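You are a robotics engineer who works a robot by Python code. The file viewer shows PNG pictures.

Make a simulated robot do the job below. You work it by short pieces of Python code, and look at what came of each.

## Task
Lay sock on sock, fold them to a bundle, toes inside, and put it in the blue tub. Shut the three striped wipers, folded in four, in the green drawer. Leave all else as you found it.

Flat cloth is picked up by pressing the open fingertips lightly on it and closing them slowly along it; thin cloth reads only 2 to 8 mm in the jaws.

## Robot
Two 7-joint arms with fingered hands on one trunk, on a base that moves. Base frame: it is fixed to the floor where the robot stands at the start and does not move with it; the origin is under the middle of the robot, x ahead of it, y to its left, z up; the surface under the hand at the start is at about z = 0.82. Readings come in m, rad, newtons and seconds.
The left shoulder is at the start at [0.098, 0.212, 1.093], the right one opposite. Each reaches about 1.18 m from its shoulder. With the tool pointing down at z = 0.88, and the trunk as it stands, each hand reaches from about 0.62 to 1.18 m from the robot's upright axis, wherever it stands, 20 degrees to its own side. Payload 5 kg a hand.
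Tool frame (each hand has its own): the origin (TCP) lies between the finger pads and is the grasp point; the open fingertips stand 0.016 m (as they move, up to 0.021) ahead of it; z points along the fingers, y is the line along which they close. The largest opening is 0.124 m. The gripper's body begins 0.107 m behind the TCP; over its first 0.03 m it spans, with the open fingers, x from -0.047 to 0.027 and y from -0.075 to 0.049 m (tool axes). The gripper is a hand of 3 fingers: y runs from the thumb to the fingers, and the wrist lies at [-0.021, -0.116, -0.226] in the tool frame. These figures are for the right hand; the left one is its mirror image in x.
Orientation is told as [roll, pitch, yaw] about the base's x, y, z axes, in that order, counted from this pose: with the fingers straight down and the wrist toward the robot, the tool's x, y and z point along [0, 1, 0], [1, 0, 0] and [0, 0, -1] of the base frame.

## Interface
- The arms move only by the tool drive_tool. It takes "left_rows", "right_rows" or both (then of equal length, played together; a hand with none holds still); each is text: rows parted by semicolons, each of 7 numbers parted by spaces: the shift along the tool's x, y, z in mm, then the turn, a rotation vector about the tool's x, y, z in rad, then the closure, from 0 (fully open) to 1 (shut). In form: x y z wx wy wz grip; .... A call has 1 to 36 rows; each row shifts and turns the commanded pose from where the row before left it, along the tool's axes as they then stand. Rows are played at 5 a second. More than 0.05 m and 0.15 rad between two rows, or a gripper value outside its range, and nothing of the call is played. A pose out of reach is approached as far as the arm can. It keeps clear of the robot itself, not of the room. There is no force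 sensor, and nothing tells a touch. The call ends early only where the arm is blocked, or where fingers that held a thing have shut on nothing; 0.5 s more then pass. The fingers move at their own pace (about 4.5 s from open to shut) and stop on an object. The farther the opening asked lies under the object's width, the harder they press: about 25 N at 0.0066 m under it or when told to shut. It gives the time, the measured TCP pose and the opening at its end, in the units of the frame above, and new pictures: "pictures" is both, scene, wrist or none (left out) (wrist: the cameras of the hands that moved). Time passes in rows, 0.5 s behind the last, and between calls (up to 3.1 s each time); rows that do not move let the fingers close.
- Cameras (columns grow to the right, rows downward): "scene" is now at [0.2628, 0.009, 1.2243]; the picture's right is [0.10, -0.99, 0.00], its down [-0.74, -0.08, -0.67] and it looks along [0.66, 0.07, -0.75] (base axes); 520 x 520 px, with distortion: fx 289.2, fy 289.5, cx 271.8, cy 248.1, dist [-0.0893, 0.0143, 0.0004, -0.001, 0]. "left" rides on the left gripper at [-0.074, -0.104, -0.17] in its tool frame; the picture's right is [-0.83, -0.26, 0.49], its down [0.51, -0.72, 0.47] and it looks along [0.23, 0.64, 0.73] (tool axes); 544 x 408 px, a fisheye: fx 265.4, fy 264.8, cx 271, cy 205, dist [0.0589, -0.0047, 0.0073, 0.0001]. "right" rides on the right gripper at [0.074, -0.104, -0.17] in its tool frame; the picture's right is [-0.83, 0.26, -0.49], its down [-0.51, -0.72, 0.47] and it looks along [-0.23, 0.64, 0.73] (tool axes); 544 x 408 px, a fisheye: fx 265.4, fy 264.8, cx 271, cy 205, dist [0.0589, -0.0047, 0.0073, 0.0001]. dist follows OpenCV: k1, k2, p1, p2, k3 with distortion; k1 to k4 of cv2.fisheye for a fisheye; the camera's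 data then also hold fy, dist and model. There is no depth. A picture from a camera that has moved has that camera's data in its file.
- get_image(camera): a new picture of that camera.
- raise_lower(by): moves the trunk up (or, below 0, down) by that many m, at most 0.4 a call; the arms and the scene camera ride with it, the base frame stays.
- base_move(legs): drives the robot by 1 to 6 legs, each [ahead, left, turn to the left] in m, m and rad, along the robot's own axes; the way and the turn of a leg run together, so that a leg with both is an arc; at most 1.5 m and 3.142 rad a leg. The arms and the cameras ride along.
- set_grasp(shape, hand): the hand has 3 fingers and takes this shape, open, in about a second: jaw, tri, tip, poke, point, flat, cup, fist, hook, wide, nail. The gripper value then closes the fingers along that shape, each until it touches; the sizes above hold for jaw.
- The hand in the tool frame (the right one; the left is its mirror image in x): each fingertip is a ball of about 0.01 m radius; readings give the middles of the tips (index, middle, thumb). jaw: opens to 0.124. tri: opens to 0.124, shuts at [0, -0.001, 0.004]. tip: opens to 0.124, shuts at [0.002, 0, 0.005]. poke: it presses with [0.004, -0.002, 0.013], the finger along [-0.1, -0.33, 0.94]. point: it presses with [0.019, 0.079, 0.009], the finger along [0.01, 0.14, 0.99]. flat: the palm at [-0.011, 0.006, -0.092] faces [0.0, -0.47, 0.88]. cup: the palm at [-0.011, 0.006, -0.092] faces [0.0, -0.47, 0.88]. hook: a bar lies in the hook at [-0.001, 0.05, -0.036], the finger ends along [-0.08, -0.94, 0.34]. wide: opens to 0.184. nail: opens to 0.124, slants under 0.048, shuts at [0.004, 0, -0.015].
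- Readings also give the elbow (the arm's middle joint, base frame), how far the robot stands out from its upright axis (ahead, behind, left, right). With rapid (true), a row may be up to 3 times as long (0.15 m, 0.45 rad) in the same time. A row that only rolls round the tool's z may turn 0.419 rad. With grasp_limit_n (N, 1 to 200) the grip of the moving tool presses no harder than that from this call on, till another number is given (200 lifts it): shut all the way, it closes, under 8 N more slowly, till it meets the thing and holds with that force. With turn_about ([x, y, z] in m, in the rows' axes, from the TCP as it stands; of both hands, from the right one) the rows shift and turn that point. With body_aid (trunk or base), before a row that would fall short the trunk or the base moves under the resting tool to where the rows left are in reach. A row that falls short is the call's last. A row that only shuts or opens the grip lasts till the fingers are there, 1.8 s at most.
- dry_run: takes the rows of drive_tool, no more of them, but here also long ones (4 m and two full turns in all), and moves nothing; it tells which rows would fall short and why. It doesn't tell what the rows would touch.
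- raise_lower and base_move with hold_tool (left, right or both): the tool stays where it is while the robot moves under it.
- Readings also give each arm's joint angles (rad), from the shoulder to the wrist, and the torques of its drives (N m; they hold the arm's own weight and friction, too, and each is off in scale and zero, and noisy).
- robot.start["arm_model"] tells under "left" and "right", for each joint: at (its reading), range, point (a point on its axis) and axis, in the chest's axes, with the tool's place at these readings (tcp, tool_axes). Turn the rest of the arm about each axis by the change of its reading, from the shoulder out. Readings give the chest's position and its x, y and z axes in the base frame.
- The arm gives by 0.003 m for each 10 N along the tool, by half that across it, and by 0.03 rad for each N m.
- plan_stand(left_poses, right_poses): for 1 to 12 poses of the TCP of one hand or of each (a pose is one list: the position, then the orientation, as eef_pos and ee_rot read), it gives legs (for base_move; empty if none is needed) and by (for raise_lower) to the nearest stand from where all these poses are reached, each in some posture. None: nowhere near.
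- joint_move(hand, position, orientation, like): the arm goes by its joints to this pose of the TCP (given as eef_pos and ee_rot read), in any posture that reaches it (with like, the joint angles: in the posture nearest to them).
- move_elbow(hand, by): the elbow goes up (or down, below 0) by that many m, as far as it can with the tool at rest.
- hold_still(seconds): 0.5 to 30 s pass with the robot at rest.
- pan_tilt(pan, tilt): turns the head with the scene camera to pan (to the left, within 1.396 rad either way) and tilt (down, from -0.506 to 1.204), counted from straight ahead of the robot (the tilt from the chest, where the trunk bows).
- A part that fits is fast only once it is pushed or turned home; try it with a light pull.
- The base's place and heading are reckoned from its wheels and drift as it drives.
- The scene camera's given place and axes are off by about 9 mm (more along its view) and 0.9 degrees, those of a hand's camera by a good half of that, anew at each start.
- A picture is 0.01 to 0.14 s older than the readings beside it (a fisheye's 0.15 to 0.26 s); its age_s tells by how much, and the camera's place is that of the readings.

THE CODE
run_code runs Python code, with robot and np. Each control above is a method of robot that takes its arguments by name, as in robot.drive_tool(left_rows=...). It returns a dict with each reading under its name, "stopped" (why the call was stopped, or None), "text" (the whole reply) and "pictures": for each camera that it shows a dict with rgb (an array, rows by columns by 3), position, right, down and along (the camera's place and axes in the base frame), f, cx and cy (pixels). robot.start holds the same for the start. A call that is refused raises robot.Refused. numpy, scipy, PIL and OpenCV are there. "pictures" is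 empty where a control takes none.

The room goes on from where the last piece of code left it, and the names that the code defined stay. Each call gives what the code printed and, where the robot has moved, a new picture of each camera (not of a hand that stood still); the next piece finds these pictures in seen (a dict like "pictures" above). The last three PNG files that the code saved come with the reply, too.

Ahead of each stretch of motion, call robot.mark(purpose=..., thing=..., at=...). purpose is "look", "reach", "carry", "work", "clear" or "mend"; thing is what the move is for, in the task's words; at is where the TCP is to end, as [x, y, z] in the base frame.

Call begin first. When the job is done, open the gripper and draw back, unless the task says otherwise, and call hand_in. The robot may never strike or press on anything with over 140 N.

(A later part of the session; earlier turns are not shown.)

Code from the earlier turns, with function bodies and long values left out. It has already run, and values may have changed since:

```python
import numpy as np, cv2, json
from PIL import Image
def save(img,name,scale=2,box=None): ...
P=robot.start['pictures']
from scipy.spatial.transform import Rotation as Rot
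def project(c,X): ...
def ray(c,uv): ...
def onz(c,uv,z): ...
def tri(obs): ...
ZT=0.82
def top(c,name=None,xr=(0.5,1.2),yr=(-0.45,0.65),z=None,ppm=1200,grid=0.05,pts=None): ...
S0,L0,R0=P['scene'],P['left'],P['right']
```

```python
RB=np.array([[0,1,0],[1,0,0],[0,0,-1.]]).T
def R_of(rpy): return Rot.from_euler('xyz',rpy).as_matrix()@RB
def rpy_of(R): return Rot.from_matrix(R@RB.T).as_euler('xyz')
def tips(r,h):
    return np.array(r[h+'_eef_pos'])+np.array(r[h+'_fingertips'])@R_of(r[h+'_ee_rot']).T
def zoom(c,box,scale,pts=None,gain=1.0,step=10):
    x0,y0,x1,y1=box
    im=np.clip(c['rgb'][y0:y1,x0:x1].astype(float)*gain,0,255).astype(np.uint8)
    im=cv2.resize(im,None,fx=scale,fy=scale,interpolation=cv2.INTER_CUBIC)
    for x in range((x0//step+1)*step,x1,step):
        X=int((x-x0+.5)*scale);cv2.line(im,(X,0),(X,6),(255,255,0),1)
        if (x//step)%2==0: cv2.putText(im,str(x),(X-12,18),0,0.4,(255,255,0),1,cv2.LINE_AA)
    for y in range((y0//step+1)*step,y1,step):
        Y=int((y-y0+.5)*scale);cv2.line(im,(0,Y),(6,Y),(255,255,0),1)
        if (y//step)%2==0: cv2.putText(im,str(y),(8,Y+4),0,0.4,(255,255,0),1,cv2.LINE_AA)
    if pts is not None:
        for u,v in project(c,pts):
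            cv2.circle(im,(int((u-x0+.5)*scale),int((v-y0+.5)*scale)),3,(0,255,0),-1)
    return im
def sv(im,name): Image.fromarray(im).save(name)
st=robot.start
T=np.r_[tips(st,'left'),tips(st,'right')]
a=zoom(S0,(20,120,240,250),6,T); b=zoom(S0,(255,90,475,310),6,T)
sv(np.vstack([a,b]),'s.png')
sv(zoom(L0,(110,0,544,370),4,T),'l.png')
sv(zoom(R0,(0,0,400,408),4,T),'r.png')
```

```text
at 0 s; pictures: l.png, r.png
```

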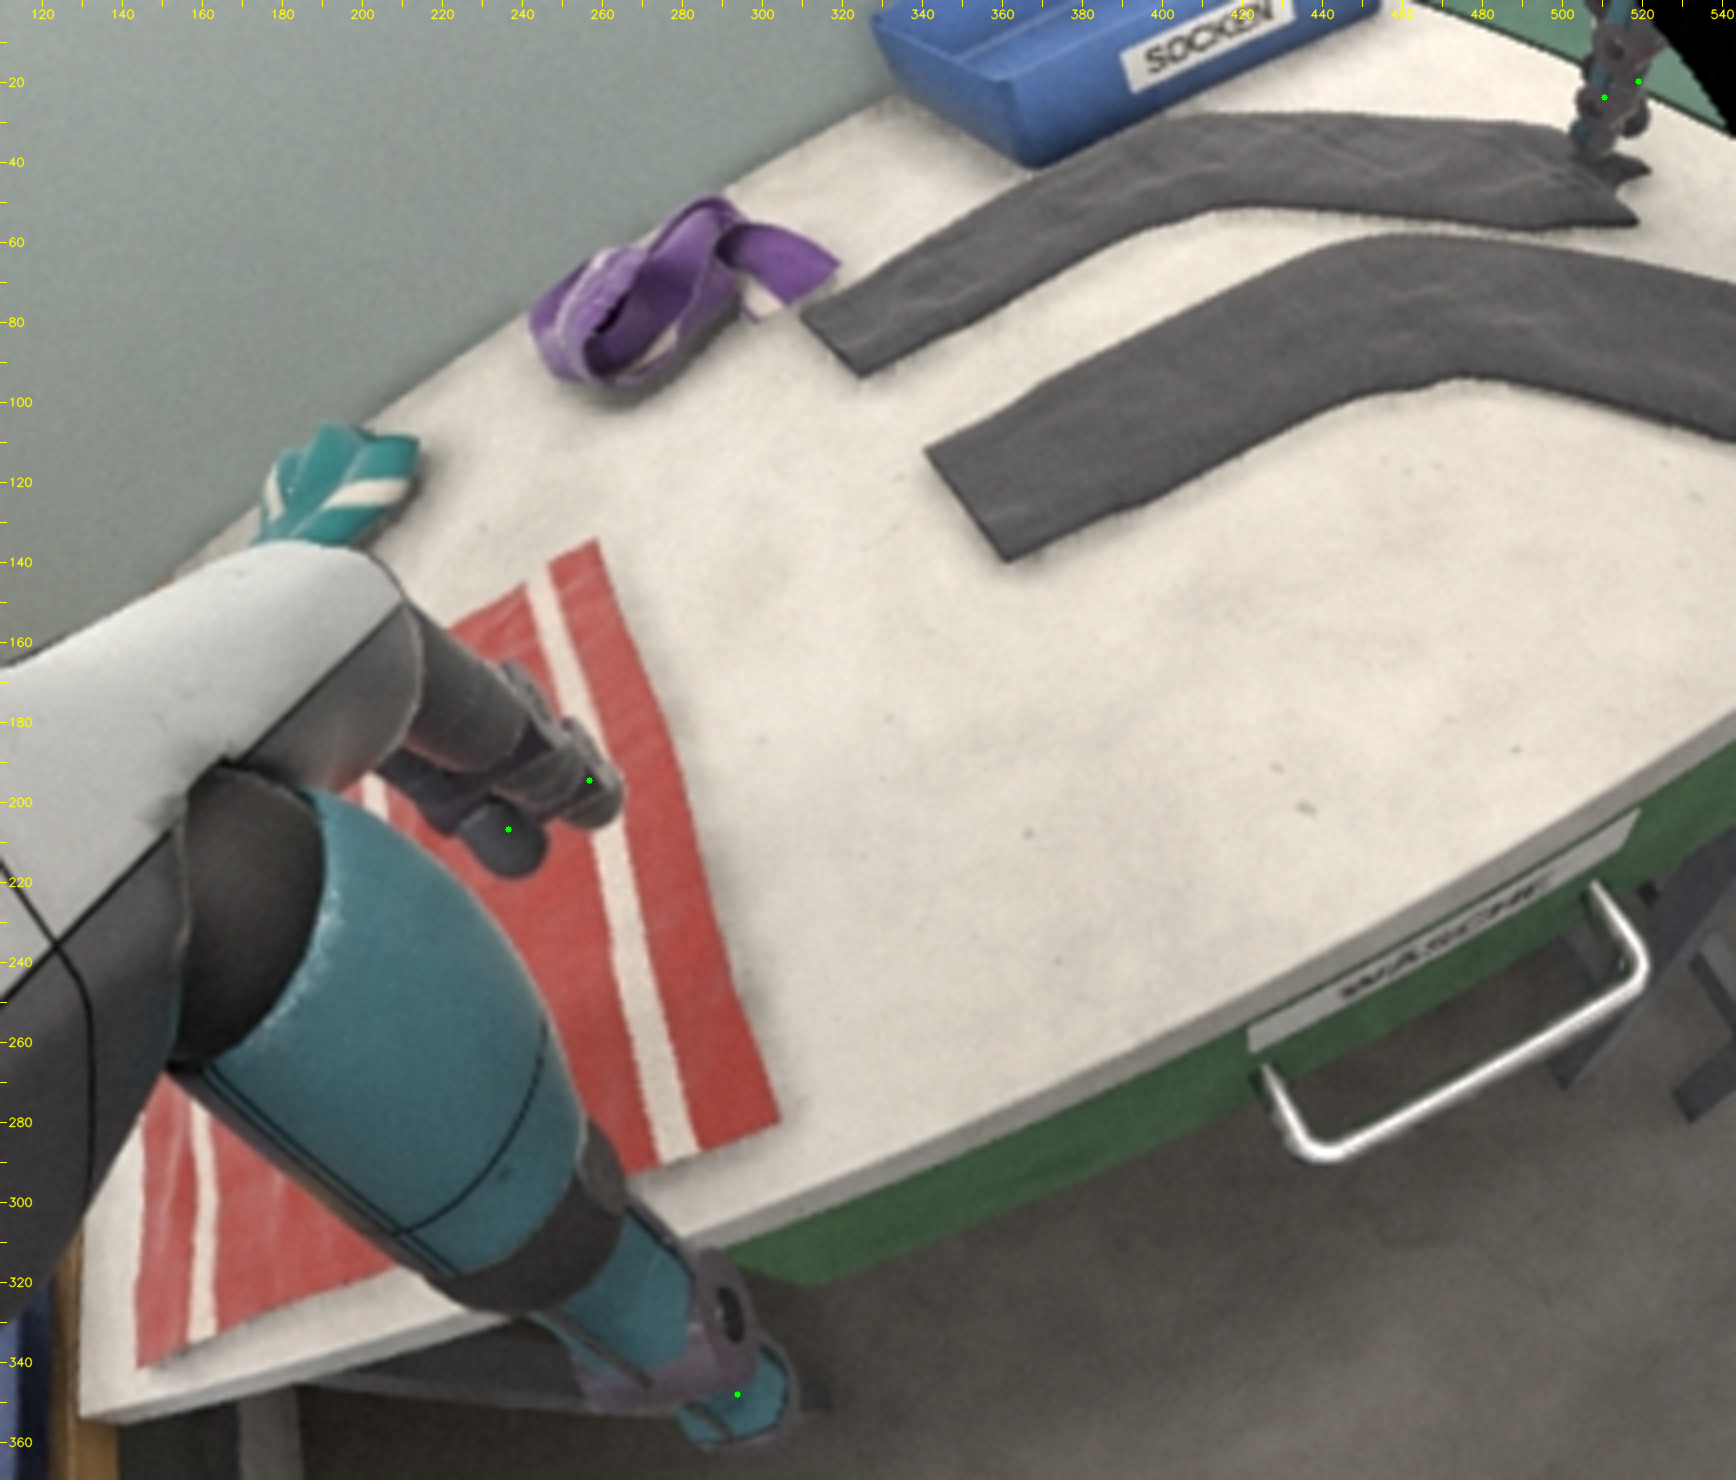

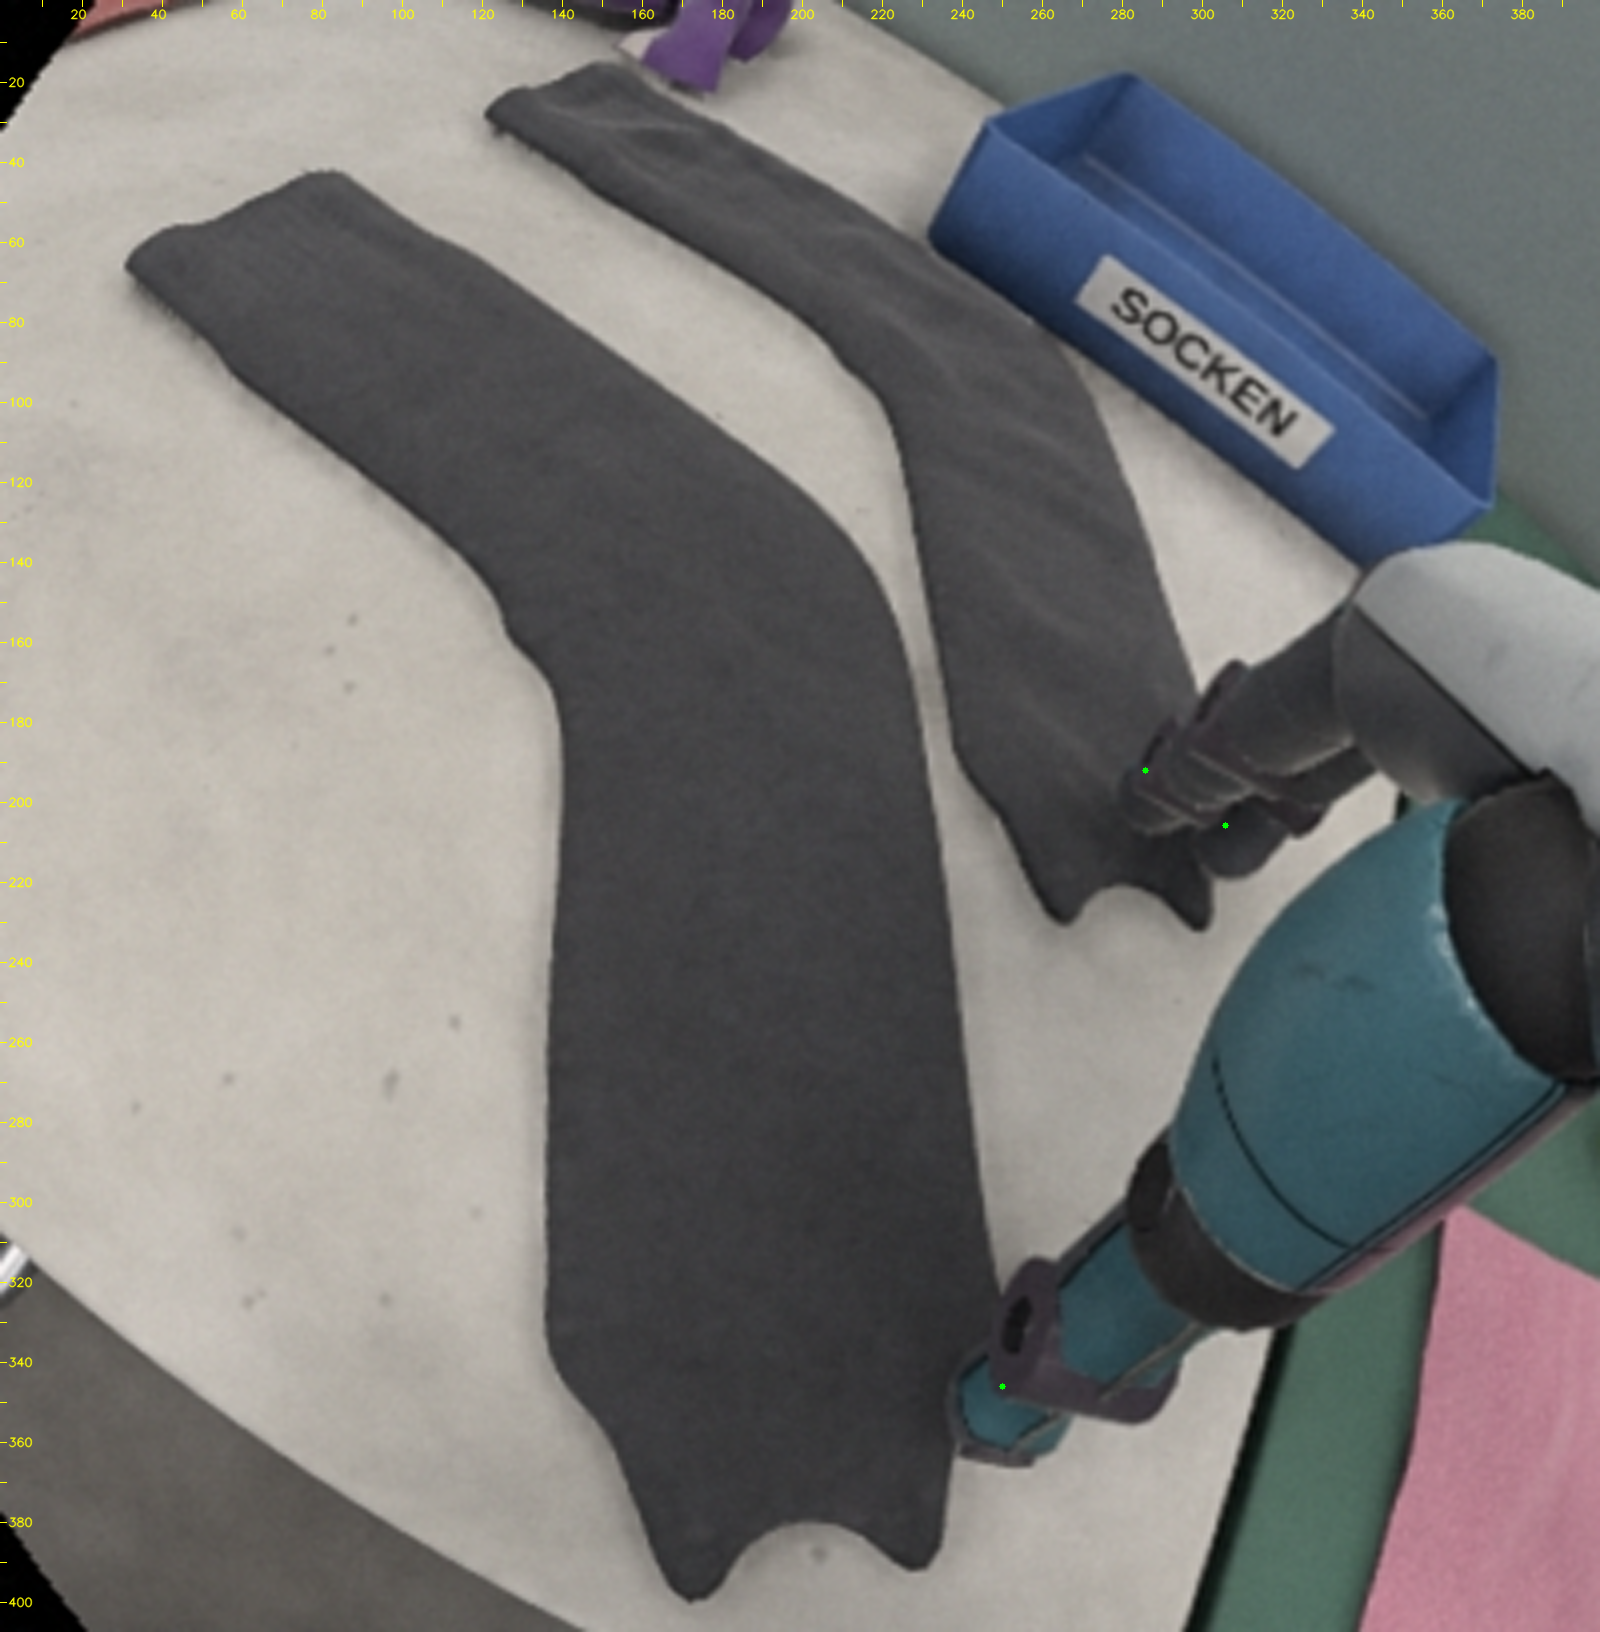

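View /workdir/runs/start0/s.png

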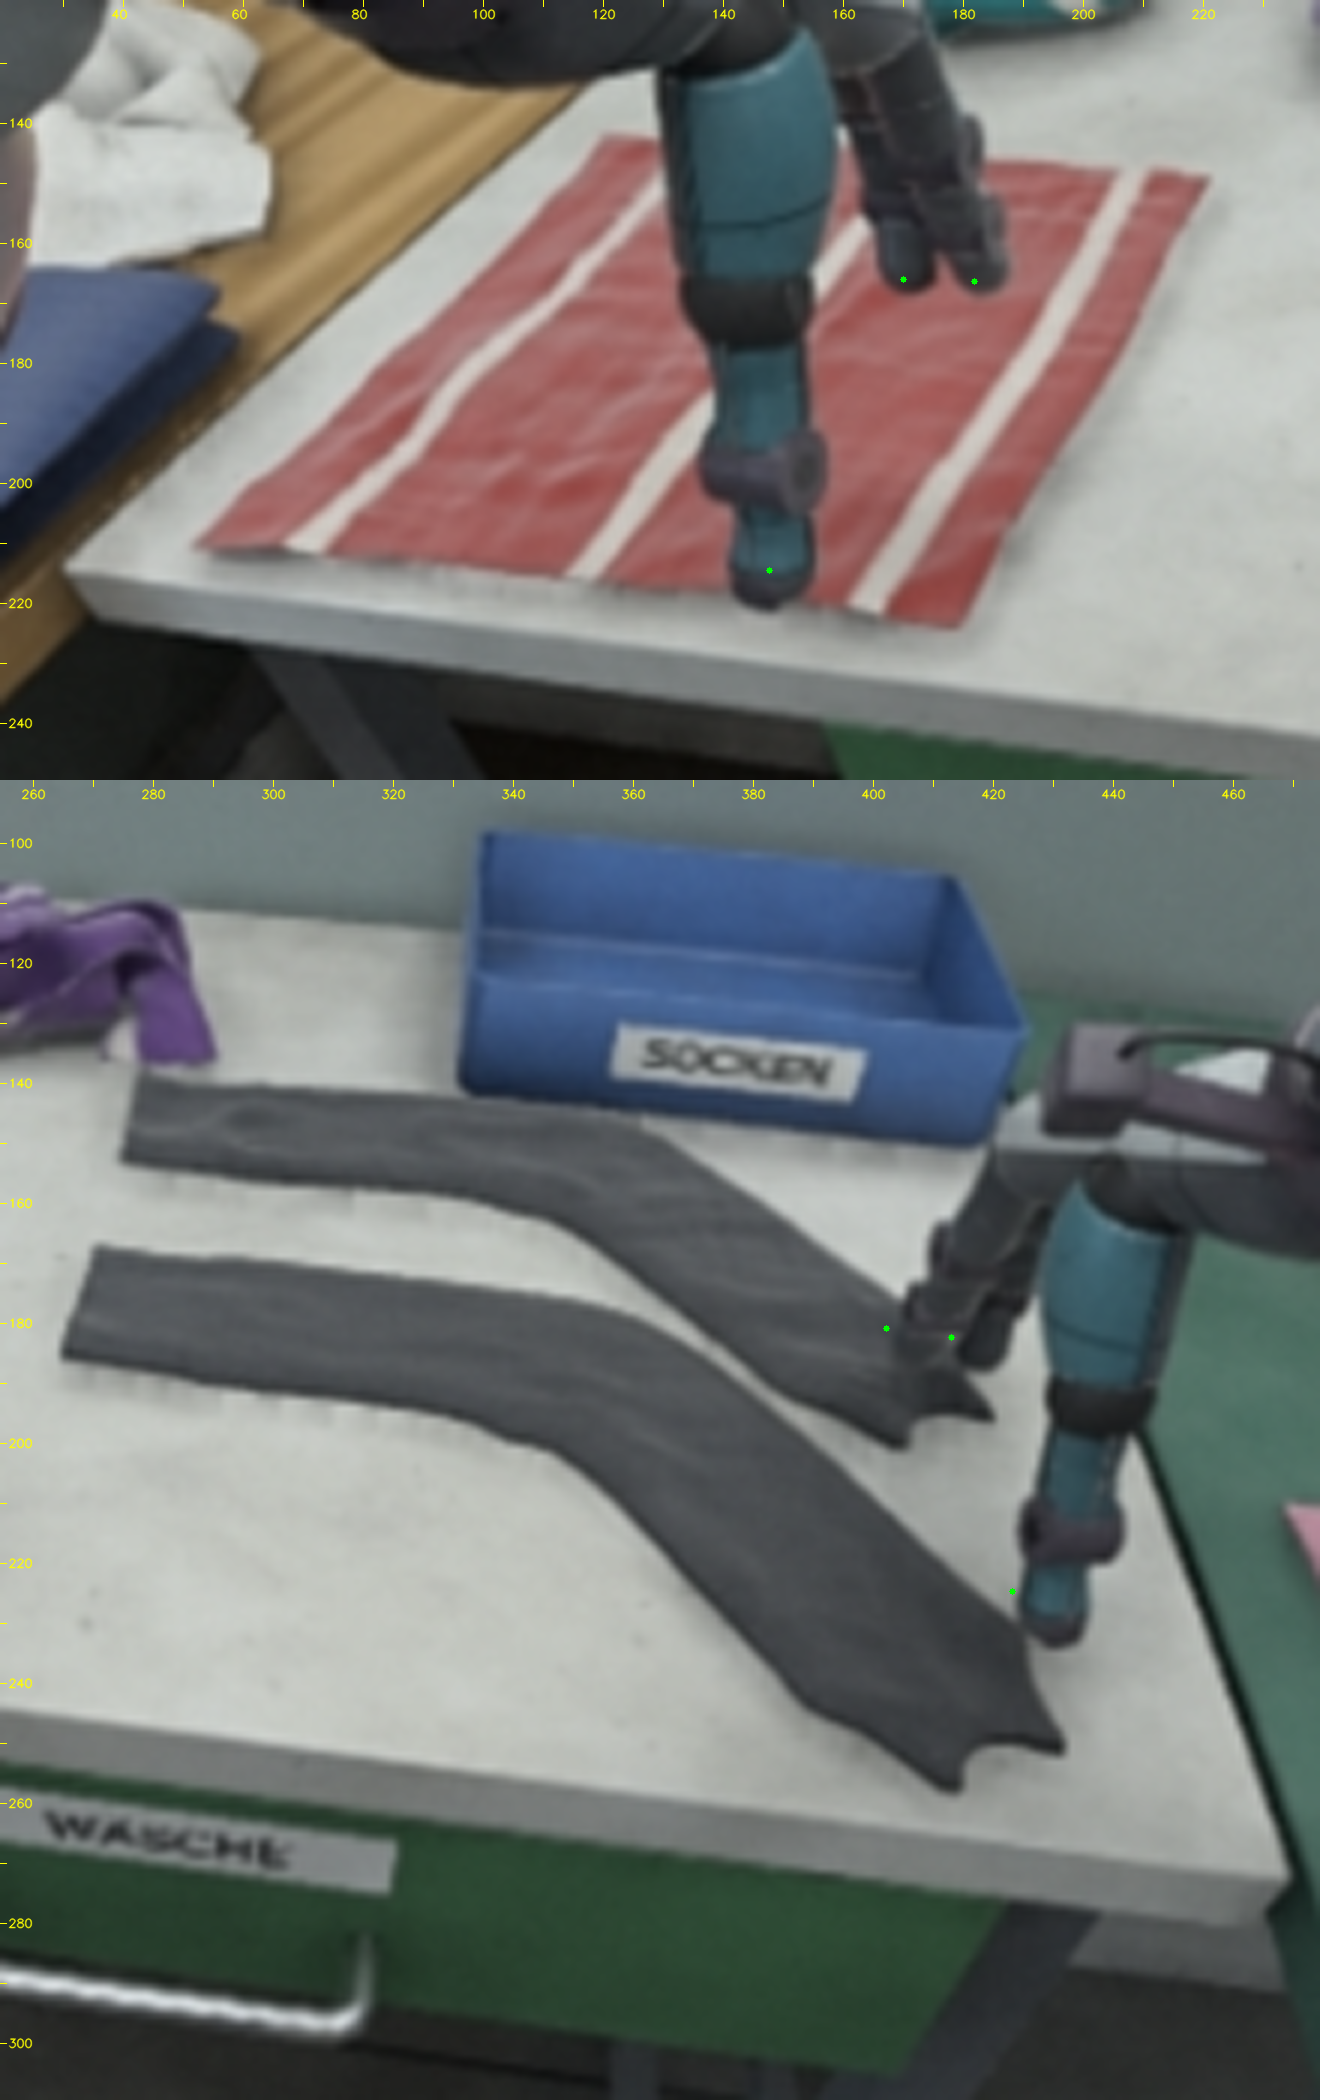

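```python
from scipy.optimize import least_squares
su=lambda X,Y:(20+X/6-.5,120+Y/6-.5)
sl=lambda X,Y:(255+X/6-.5,90+(Y-780)/6-.5)
lu=lambda X,Y:(110+X/4-.5,Y/4-.5)
ru=lambda X,Y:(X/4-.5,Y/4-.5)
OBS=[] # (name, camname, camdict, uv, sigma)
def ob(n,cn,c,uv,s=1.0): OBS.append((n,cn,{k:v for k,v in c.items() if k!='rgb'},np.array(uv,float),s))
for n,p in dict(rNL=su(193,547),rNR=su(963,629),rFR=su(1212,177),tabNL=su(65,568),ncN=sl(61,1358),ncF=sl(93,1246),fcN=sl(120,1162),fcF=sl(138,1074),
  nt1=sl(955,1793),nt2=sl(1065,1753),ft1=sl(903,1449),ft2=sl(995,1419),tubFL=sl(482,831),tubFR=sl(955,876),tubNL=sl(472,972),tubNR=sl(1028,1028),
  lTL=sl(618,1024),lTR=sl(867,1049),lBL=sl(610,1076),lBR=sl(857,1102),spA=sl(88,1624),wBR=sl(390,1894),
  Lt=su(770,568),Li=su(978,265),Lm=su(905,263),Rt=sl(1053,1612),Ri=sl(917,1350),Rm=sl(982,1346)).items(): ob(n,'scene',S0,p,0.7 if len(n)>2 else 1.2)
for n,p in dict(rNL=lu(136,1369),rNR=lu(781,1122),rFR=lu(597,538),tabNL=lu(80,1415),ncN=lu(1006,562),ncF=lu(924,451),fcN=lu(860,378),fcF=lu(800,315),
  ft1=lu(1639,221),ft2=lu(1650,171),tubNL=lu(1005,80),tubFL=lu(872,17),lTL=lu(1121,53),lBL=lu(1133,93),spA=lu(1305,808),spB=lu(1277,767),wBR=lu(1622,853),
  Li=lu(592,795),Lm=lu(505,840),Lt=lu(735,1398),Rt=lu(1590,135),Rm=lu(1632,120)).items(): ob(n,'left',L0,p,0.8 if len(n)>2 else 2)
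for n,p in dict(ncN=ru(125,266),ncF=ru(335,172),fcN=ru(485,115),fcF=ru(612,62),nt1=ru(692,1600),nt2=ru(922,1568),ft1=ru(1065,924),ft2=ru(1200,930),
  tubNL=ru(988,120),tubFL=ru(1130,72),tubFR=ru(1497,358),tubNR=ru(1493,505),lTL=ru(1107,254),lTR=ru(1335,429),lBL=ru(1075,302),lBR=ru(1299,470),spA=ru(391,1082),spB=ru(454,1022),
  Ri=ru(1150,797),Rm=ru(1228,843),Rt=ru(1005,1410)).items(): ob(n,'right',R0,p,1.0 if len(n)>2 else 2)
KNOWN={}
for h,H in (('left','L'),('right','R')):
    for p,n in zip(tips(st,h),'imt'): KNOWN[H+n]=(h,p)
PLANE={'spA':0,'spB':0,'tabNL':0}
for n in 'rNL rNR rFR ncN ncF fcN fcF nt1 nt2 ft1 ft2'.split(): PLANE[n]=0.004
def corr(c,d):
    A=np.array([c['right'],c['down'],c['along']]).T
    c=dict(c);c['position']=c['position']+A@d[:3]
    A2=A@Rot.from_rotvec(d[3:]).as_matrix()
    c['right'],c['down'],c['along']=A2.T
    return c
CN=['scene','left','right']
def BA(verbose=True):
    global CAL,PTS,ZT
    names=sorted({o[0] for o in OBS if o[0] not in KNOWN})
    X0=[]
    for n in names:
        oo=[(o[2],o[3]) for o in OBS if o[0]==n]
        X0.append(tri(oo)[0] if len(oo)>1 else onz(oo[0][0],oo[0][1],0.82)[0])
    x0=np.r_[np.zeros(18),np.zeros(6),0.82,np.ravel(X0)]
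    def res(x,det=False):
        cal={c:x[6*i:6*i+6] for i,c in enumerate(CN)};off={'left':x[18:21],'right':x[21:24]};zt=x[24]
        pts=dict(zip(names,x[25:].reshape(-1,3)))
        r=[];D=[]
        for n,cn,c,uv,s in OBS:
            X=pts[n] if n in pts else KNOWN[n][1]+off[KNOWN[n][0]]
            cc=corr(c,cal[cn])
            if cn!='scene': cc['position']=cc['position']+off[cn]
            e=project(cc,X)[0]-uv;r+=list(e/s);D.append((n,cn,e.round(1)))
        for n,dz in PLANE.items():
            if n in pts: r.append((pts[n][2]-zt-dz)/(0.002 if dz else 0.0005))
        r+=list(x[0:3]/[0.005,0.005,0.008])+list(x[3:6]/0.01)
        for i in (1,2): r+=list(x[6*i:6*i+3]/0.003)+list(x[6*i+3:6*i+6]/0.006)
        r+=list(x[18:24]/0.002)+[(zt-0.82)/0.005]
        if det: return cal,off,zt,pts,D
        return np.array(r)
    s=least_squares(res,x0,loss='soft_l1',x_scale=0.01)
    CAL,off,zt,PTS,D=res(s.x,True)
    if verbose:
        print('cal',{k:v.round(4) for k,v in CAL.items()},'off',{k:v.round(4) for k,v in off.items()},'zt',zt)
        print([(n,c[0],tuple(e)) for n,c,e in D if np.abs(e).max()>1.5])
    return off,zt
np.set_printoptions(suppress=True,precision=4,linewidth=160)
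off,zt=BA()
for n,p in PTS.items(): print(n,p)
```

```text
cal {'scene': array([-0.0063, -0.0021,  0.0147,  0.0014,  0.0017, -0.0012]), 'left': array([-0.0001, -0.003 , -0.0055,  0.0047,  0.0007, -0.004 ]), 'right': array([-0.0004, -0.012 , -0.0027, -0.0262, -0.0048, -0.0117])} off {'left': array([ 0.0005, -0.0018,  0.0034]), 'right': array([-0.001 ,  0.0007, -0.0014])} zt 0.8166720625507847
[('Ri', 's', (np.float64(-0.2), np.float64(-2.6))), ('spB', 'l', (np.float64(93.1), np.float64(-72.3))), ('Rt', 'l', (np.float64(85.6), np.float64(38.8))), ('ncN', 'r', (np.float64(0.3), np.float64(1.8))), ('spA', 'r', (np.float64(-155.0), np.float64(-102.3)))]
fcF [1.035  0.0786 0.8219]
fcN [0.9588 0.0795 0.821 ]
ft1 [ 0.7955 -0.2268  0.8213]
ft2 [ 0.817  -0.2649  0.8211]
lBL [ 1.0356 -0.1387  0.8371]
lBR [ 1.011  -0.2444  0.8461]
lTL [ 1.0366 -0.1382  0.8611]
lTR [ 1.0276 -0.2475  0.8623]
ncF [0.8887 0.0828 0.8226]
ncN [0.8108 0.0878 0.8239]
nt1 [ 0.6246 -0.2047  0.8224]
nt2 [ 0.645  -0.2447  0.822 ]
rFR [0.9652 0.2229 0.8207]
rNL [0.6825 0.5416 0.8214]
rNR [0.6682 0.2405 0.8209]
spA [0.6749 0.0603 0.8163]
spB [ 0.7028 -0.116   0.8164]
tabNL [0.673  0.5929 0.8167]
tubFL [ 1.2239 -0.0864  0.8733]
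tubFR [ 1.2258 -0.3341  0.8688]
tubNL [ 1.0424 -0.0723  0.877 ]
tubNR [ 1.004  -0.3043  0.889 ]
wBR [ 0.6256 -0.0438  0.7497]
at 0 s; pictures: none, as the robot has not moved
```

```python
OBS=[o for o in OBS if not (o[0]=='spB' or (o[0]=='spA' and o[1]=='right') or (o[0]=='Rt' and o[1]=='left'))]
ob('Ri','left',L0,lu(1590,135),2)
off,zt=BA()
for n,p in PTS.items(): print(n,p)
def cc(c,name): return corr(c,CAL[name])
ZT=0.82
a=top(cc(S0,'scene'),'ts.png',z=0.822,xr=(0.55,1.25));b=top(cc(L0,'left'),'tl.png',z=0.822,xr=(0.55,1.25));c=top(cc(R0,'right'),'tr.png',z=0.822,xr=(0.55,1.25))
import os
sv(((a.astype(int)+b+c)//3).astype(np.uint8),'mix.png')
os.remove('tl.png');os.remove('tr.png')
```

```text
cal {'scene': array([-0.0089, -0.0028,  0.0144,  0.0018,  0.0047, -0.0011]), 'left': array([ 0.0002, -0.0011, -0.0045,  0.0103, -0.0003, -0.0039]), 'right': array([-0.0006, -0.0054,  0.0002, -0.0035, -0.0026, -0.0104])} off {'left': array([ 0.0001, -0.001 ,  0.0042]), 'right': array([-0.0007,  0.0002, -0.0025])} zt 0.818775201582304
[('Ri', 's', (np.float64(-0.1), np.float64(-1.7))), ('Ri', 'r', (np.float64(0.3), np.float64(-1.7)))]
fcF [1.0344 0.0789 0.824 ]
fcN [0.9586 0.0797 0.8223]
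ft1 [ 0.7946 -0.2266  0.8225]
ft2 [ 0.8156 -0.2636  0.8228]
lBL [ 1.0353 -0.1385  0.839 ]
lBR [ 1.0065 -0.2428  0.8499]
lTL [ 1.0363 -0.1381  0.8628]
lTR [ 1.0262 -0.2467  0.8644]
ncF [0.889  0.0829 0.8229]
ncN [0.8117 0.0881 0.823 ]
nt1 [ 0.6272 -0.2062  0.8222]
nt2 [ 0.6472 -0.2449  0.8224]
rFR [0.9642 0.223  0.8227]
rNL [0.6823 0.5399 0.8231]
rNR [0.6676 0.241  0.8229]
spA [0.6737 0.063  0.8188]
tabNL [0.6728 0.5906 0.8187]
tubFL [ 1.2186 -0.0852  0.8782]
tubFR [ 1.1925 -0.3218  0.8827]
tubNL [ 1.0421 -0.072   0.8788]
tubNR [ 1.0197 -0.3106  0.8837]
wBR [ 0.6259 -0.0426  0.7499]
at 0 s; pictures: ts.png, mix.png
```

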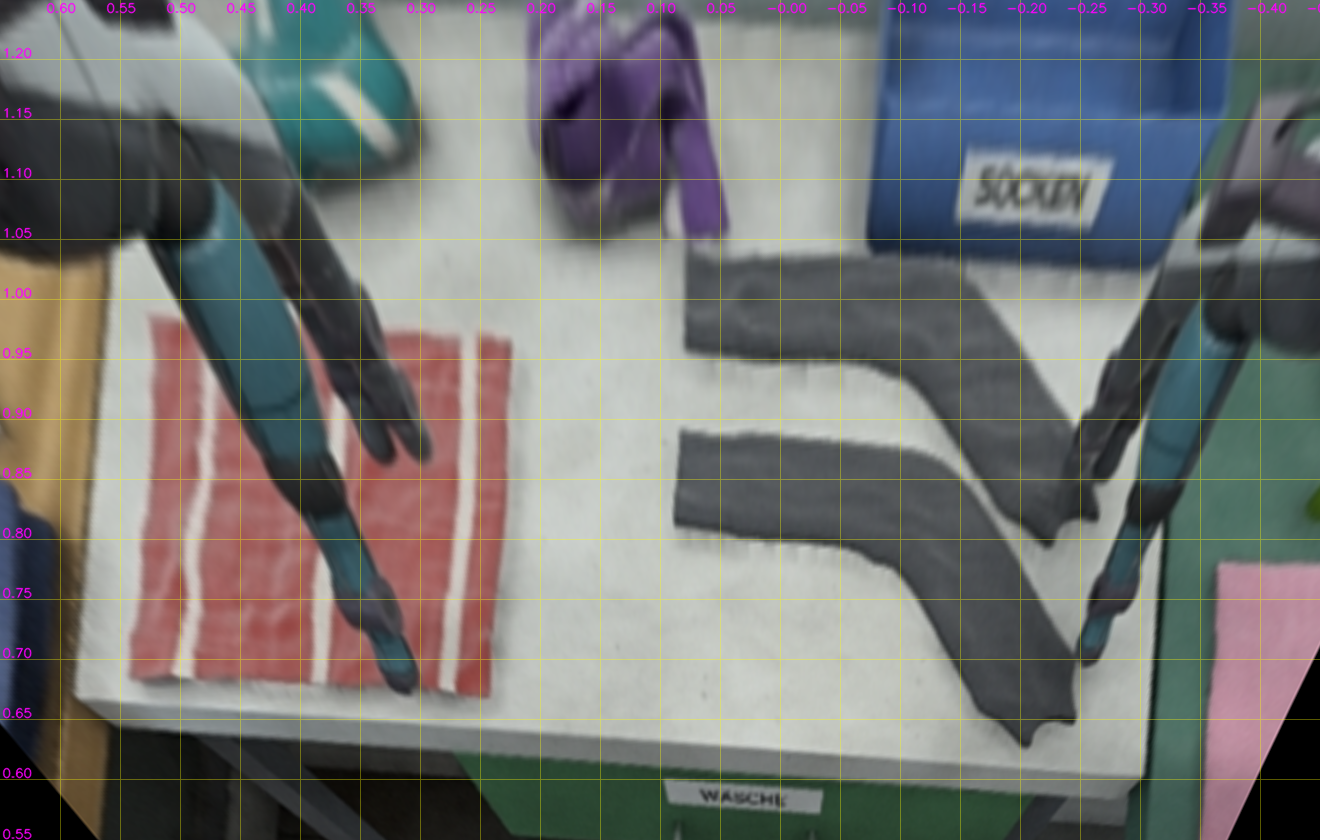

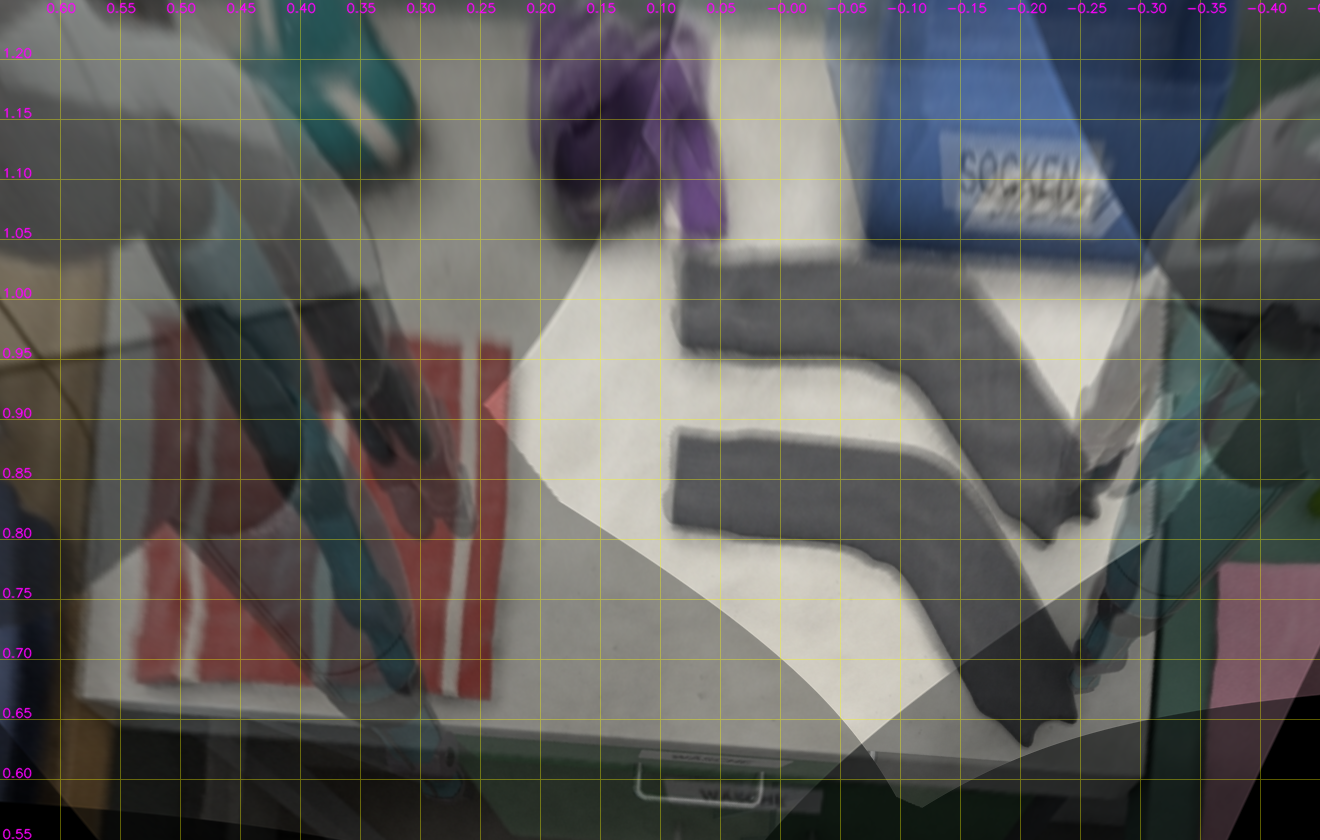

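```python
from scipy.interpolate import PchipInterpolator
from scipy.spatial.transform import Slerp
CMD={h:(np.array(st[h+'_eef_pos']),R_of(st[h+'_ee_rot']),0.0) for h in ('left','right')}
LAST=st
LOG=[]
def D(a): return np.radians(a)
def RY(yaw,tilt=0,side=0):
    # yaw about base z; tilt>0: fingers lean toward tool +y (away from wrist); side: about the closing axis
    return Rot.from_euler('z',D(yaw)).as_matrix()@Rot.from_euler('y',-D(tilt)).as_matrix()@Rot.from_euler('x',D(side)).as_matrix()@RB
def G(w): return float(np.clip(1-w/0.124,0,1))
def rows_of(h,path,start=None):
    p,R,g=start or CMD[h];out=[]
    for q,Q,gg in path:
        d=R.T@(np.asarray(q)-p)*1000;w=Rot.from_matrix(R.T@Q).as_rotvec()
        out.append('%.2f %.2f %.2f %.5f %.5f %.5f %.4f'%(*d,*w,gg));p,R=np.asarray(q),Q
    return ';'.join(out)
def ease(s,mode='io'):
    if mode=='io': return 0.5*s+0.5*(0.5-0.5*np.cos(np.pi*s))
    return s
def curve(start,wps,n=None,v=0.035,w=0.11,mode='io',ts=None):
    # smooth path through waypoints (pos,R,grip); None keeps the former value
    W=[start]
    for p,R,g in wps:
        W.append((W[-1][0] if p is None else np.asarray(p,float),W[-1][1] if R is None else R,W[-1][2] if g is None else g))
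    L=[max(np.linalg.norm(b[0]-a[0])/v,Rot.from_matrix(a[1].T@b[1]).magnitude()/w,abs(a[2]-b[2])/0.06,1e-3) for a,b in zip(W,W[1:])]
    if ts is not None: L=list(ts)
    t=np.r_[0,np.cumsum(L)]
    if n is None: n=int(np.ceil(t[-1]))
    t/=t[-1]
    s=np.clip(ease(np.arange(1,n+1)/n,mode),0,1)
    Pp=PchipInterpolator(t,np.array([a[0] for a in W]))(s)
    Rr=Slerp(t,Rot.from_matrix([a[1] for a in W]))(s).as_matrix()
    gg=np.interp(s,t,[a[2] for a in W])
    return [(Pp[i],Rr[i],float(gg[i])) for i in range(n)]
def both(wl,wr,n=None,sl_=None,sr_=None,**k):
    sl_=sl_ or CMD['left'];sr_=sr_ or CMD['right']
    if n is None: n=max(len(curve(sl_,wl,**k)),len(curve(sr_,wr,**k)))
    return curve(sl_,wl,n,**k),curve(sr_,wr,n,**k)
def report(r,hs=('left','right')):
    if r.get('stopped'): print('STOPPED:',r['stopped'])
    for h in hs:
        p=np.array(r[h+'_eef_pos']);R=R_of(r[h+'_ee_rot'])
        print(h[0],'t=%.1f'%r['time'],p,'err mm',((p-CMD[h][0])*1000).round(1),'rot %.3f'%Rot.from_matrix(R.T@CMD[h][1]).magnitude(),'w',r[h+'_gripper_width'],'tipz',tips(r,h)[:,2],'tq',r[h+'_joint torques'][:4])
def sync(r=None,hs=('left','right')):
    r=r or LAST
    for h in hs: CMD[h]=(np.array(r[h+'_eef_pos']),R_of(r[h+'_ee_rot']),CMD[h][2])
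def play(L=None,R=None,quiet=False,**kw):
    global LAST
    n=len(L or R)
    if L and R: assert len(L)==len(R)
    nch=int(np.ceil(n/36));sz=int(np.ceil(n/nch))
    for i in range(0,n,sz):
        a={}
        if L: a['left_rows']=rows_of('left',L[i:i+sz])
        if R: a['right_rows']=rows_of('right',R[i:i+sz])
        r=robot.drive_tool(**a,**kw);LAST=r;LOG.append(r)
        if L: CMD['left']=L[i:i+sz][-1]
        if R: CMD['right']=R[i:i+sz][-1]
        if r['stopped']: break
    hs=[h for h,x in (('left',L),('right',R)) if x]
    if not quiet or r['stopped']: report(r,hs)
    if r['stopped']:
        print(r['text'][:600]); sync(r,hs); raise RuntimeError('stopped')
    return r
def dry(L=None,R=None):
    a={}
    def thin(p): 
        if len(p)<=36: return p
        return [p[int(round(i))] for i in np.linspace(0,len(p)-1,36)]
    if L: a['left_rows']=rows_of('left',thin(L))
    if R: a['right_rows']=rows_of('right',thin(R))
    r=robot.dry_run(**a);print(r['text'][:900]);return r
def U(yaw): return np.array([np.cos(D(yaw)),np.sin(D(yaw)),0])
def V(x,y,z=0.): return np.array([x,y,z],float)
cuffF=V(0.9965,0.0793);toeF=V(0.805,-0.245)
yl,yr=-90,35
pl=cuffF+U(yl)*(0.012+0.035);pr=toeF+U(yr)*(0.025+0.035)
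L,R=both([(pl+V(-0.03,0.02,0.90),RY(yl+10),G(0.055)),(pl+V(0,0,0.858),RY(yl),G(0.05))],[(pr+V(-0.03,-0.01,0.875),RY(yr-8),G(0.06)),(pr+V(0,0,0.858),RY(yr),G(0.05))])
print(len(L),pl,pr)
r=dry(L,R);print({k:v for k,v in r.items() if k not in('text',)})
```

```text
15 [0.9965 0.0323 0.    ] [ 0.8541 -0.2106  0.    ]
every row is in reach
left fingertips at the last pose, as now bent (base frame): [[0.988, -0.038, 0.854], [1.013, -0.039, 0.853], [0.997, 0.105, 0.856]]
right fingertips at the last pose, as now bent (base frame): [[0.907, -0.163, 0.854], [0.922, -0.182, 0.853], [0.795, -0.252, 0.856]]
{'stopped': None, 'every row is in reach': '', 'left fingertips at the last pose, as now bent (base frame)': [[0.988, -0.038, 0.854], [1.013, -0.039, 0.853], [0.997, 0.105, 0.856]], 'right fingertips at the last pose, as now bent (base frame)': [[0.907, -0.163, 0.854], [0.922, -0.182, 0.853], [0.795, -0.252, 0.856]], 'pictures': {}}
at 0 s; pictures: scene
```

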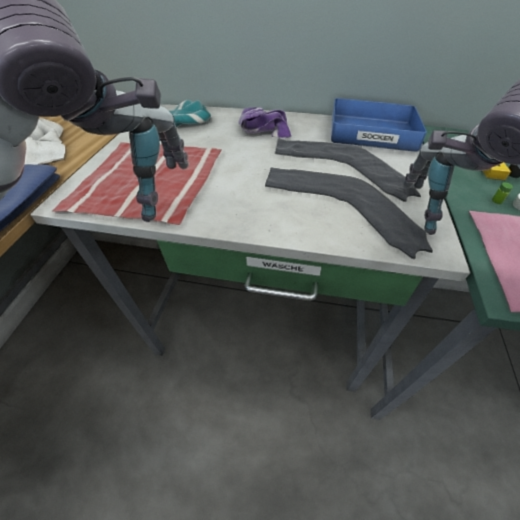

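```python
robot.mark(purpose='reach',thing='far sock',at=[float(pl[0]),float(pl[1]),0.84])
r=play(L,R)
print(r['left_fingertips'],r['right_fingertips'],r['left_joint angles'],r['right_joint angles'],r['chest position'],r['chest axes'])
```

```text
l t=4.2 [0.9969 0.0325 0.8583] err mm [0.4 0.2 0.3] rot 0.004 w 0.0505 tipz [0.8524 0.8527 0.8556] tq [58.58, 0.76, 4.44, 7.25]
r t=4.2 [ 0.8539 -0.2105  0.8585] err mm [-0.2  0.1  0.5] rot 0.007 w 0.0487 tipz [0.8529 0.8533 0.8551] tq [36.83, 4.13, 18.05, 6.16]
[[-0.008, 0.035, 0.0058], [0.0158, 0.0351, 0.0055], [-0.0002, -0.0357, 0.0028]] [[0.0093, 0.0349, 0.0057], [-0.0158, 0.0343, 0.0054], [-0.0003, -0.036, 0.0033]] [2.135, 0.016, -0.974, 0.215, 1.611, -1.522, -1.41] [1.97, 0.885, -1.258, 1.651, -1.791, 1.072, -3.009] [0.082, -0.0, 1.1011] [[0.809, 0.0001, -0.5879], [0.0, 1.0, 0.0002], [0.5879, -0.0002, 0.809]]
at 4 s; pictures: scene, right, left
```

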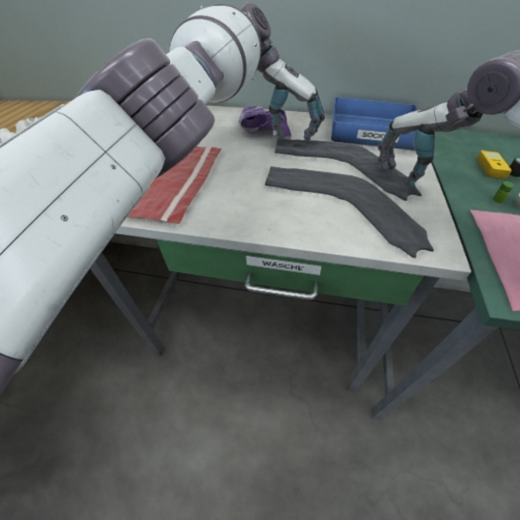

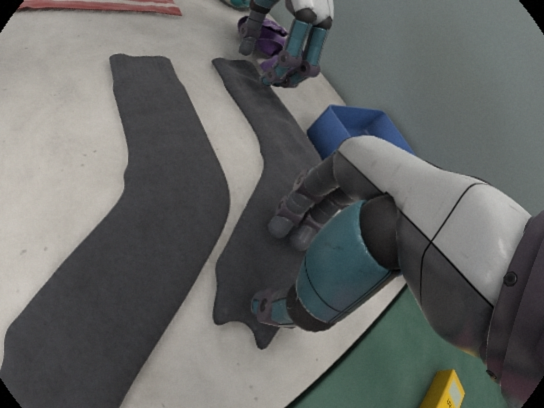

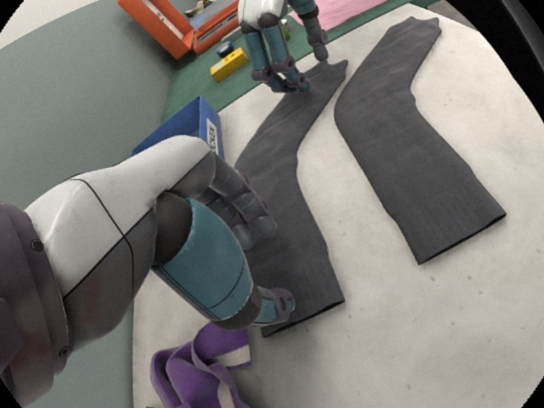

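```python
def cam(n,src=None): return cc((src or seen)[n],n)
T=np.r_[tips(LAST,'left'),tips(LAST,'right')]
ims=[top(cam(n),'tmp.png',z=0.823,xr=(0.6,1.1),yr=(-0.3,0.15),pts=T,ppm=1200) for n in ('left','right','scene')]
os.remove('tmp.png')
sv(np.hstack(ims),'a1.png')
sv(zoom(cam('left'),(140,130,544,408),3),'a2.png')
S1,L1,R1=seen['scene'],seen['left'],seen['right'];r1=LAST
```

```text
at 4 s; pictures: a1.png, a2.png
```

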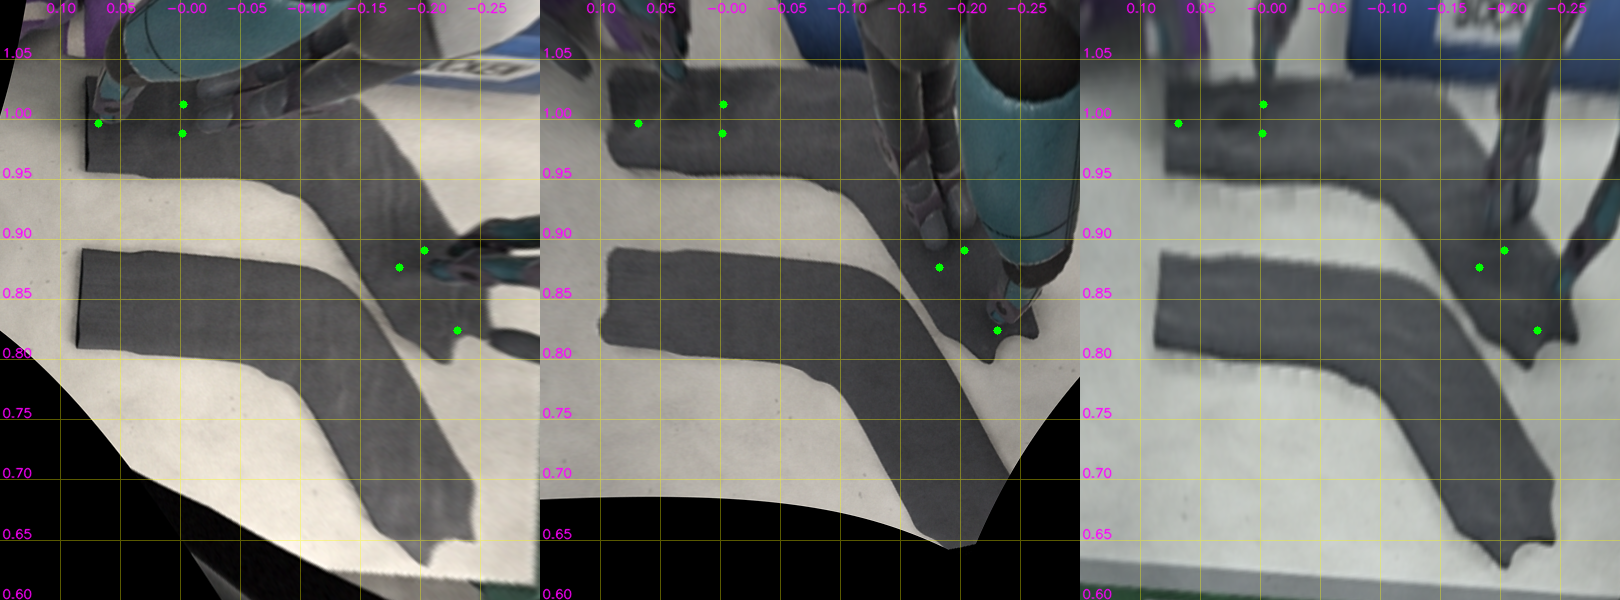

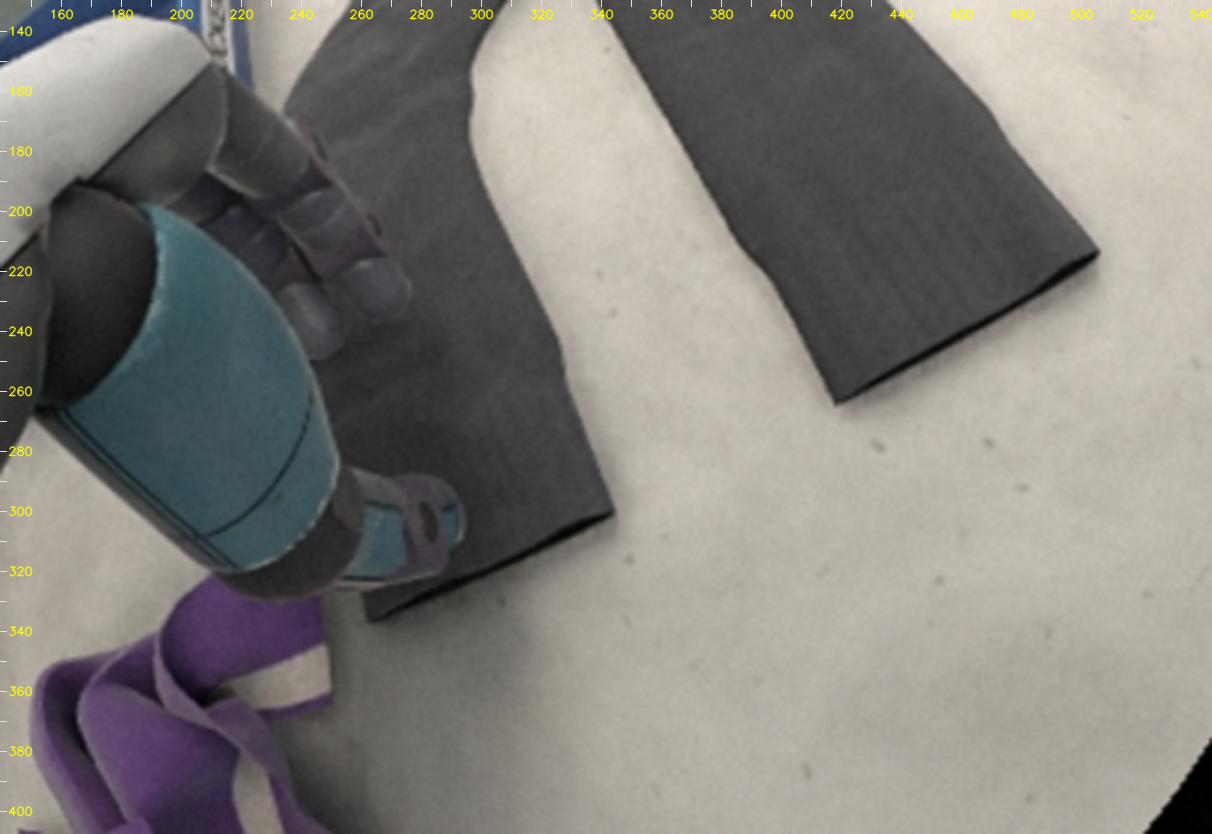

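```python
pl=pl+U(yl)*0.003;pr=pr+U(yr)*0.005
L,R=both([(pl+V(0,0,0.837),RY(yl,2),None)],[(pr+V(0,0,0.837),RY(yr-2,2),None)],n=4)
r=play(L,R)
print(r['left_fingertips'],r['right_fingertips'],r['left_joint torques'],r['right_joint torques'],r1['left_joint torques'],r1['right_joint torques'])
```

```text
l t=5.6 [0.9968 0.0296 0.8374] err mm [0.3 0.3 0.4] rot 0.004 w 0.0505 tipz [0.8327 0.8331 0.8334] tq [59.84, 0.02, 5.3, 7.13]
r t=5.6 [ 0.8581 -0.2075  0.8416] err mm [-0.1  0.2  4.6] rot 0.009 w 0.0493 tipz [0.8369 0.8376 0.8373] tq [32.05, 3.89, 14.11, 5.56]
[[-0.008, 0.035, 0.0058], [0.0158, 0.0351, 0.0055], [-0.0002, -0.0357, 0.0028]] [[0.0093, 0.0349, 0.0057], [-0.016, 0.034, 0.005], [-0.0003, -0.036, 0.0033]] [59.84, 0.02, 5.3, 7.13, 1.17, 0.14, 0.1] [32.05, 3.89, 14.11, 5.56, -0.14, -0.21, -0.18] [58.58, 0.76, 4.44, 7.25, 0.81, 0.15, 0.15] [36.83, 4.13, 18.05, 6.16, -0.11, -0.71, -0.07]
at 6 s; pictures: scene, right, left
```

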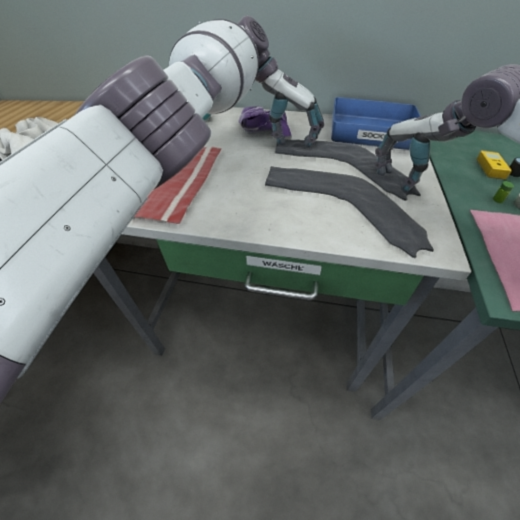

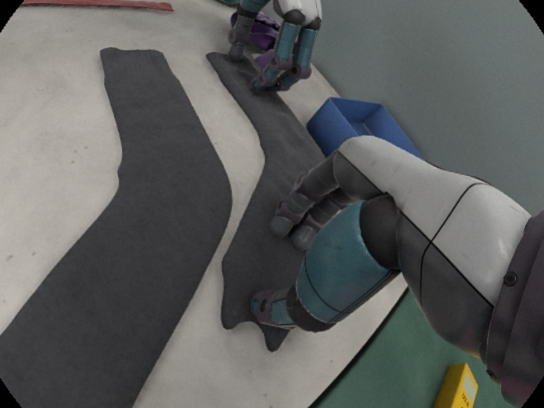

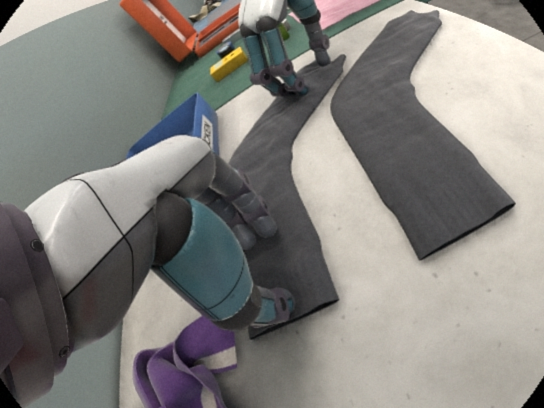

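```python
L,R=both([(pl+V(0,0,0.8315),None,None)],[(pr+V(0,0,0.839),None,None)],n=2)
r=play(L,R)
```

```text
l t=6.6 [0.9964 0.0301 0.8332] err mm [-0.1  0.8  1.7] rot 0.005 w 0.0505 tipz [0.8285 0.8289 0.8293] tq [58.8, -1.36, 4.34, 6.79]
r t=6.6 [ 0.8576 -0.2072  0.8418] err mm [-0.6  0.5  2.8] rot 0.009 w 0.0493 tipz [0.8371 0.8378 0.8375] tq [33.39, 3.27, 15.63, 5.77]
at 7 s; pictures: scene, left
```

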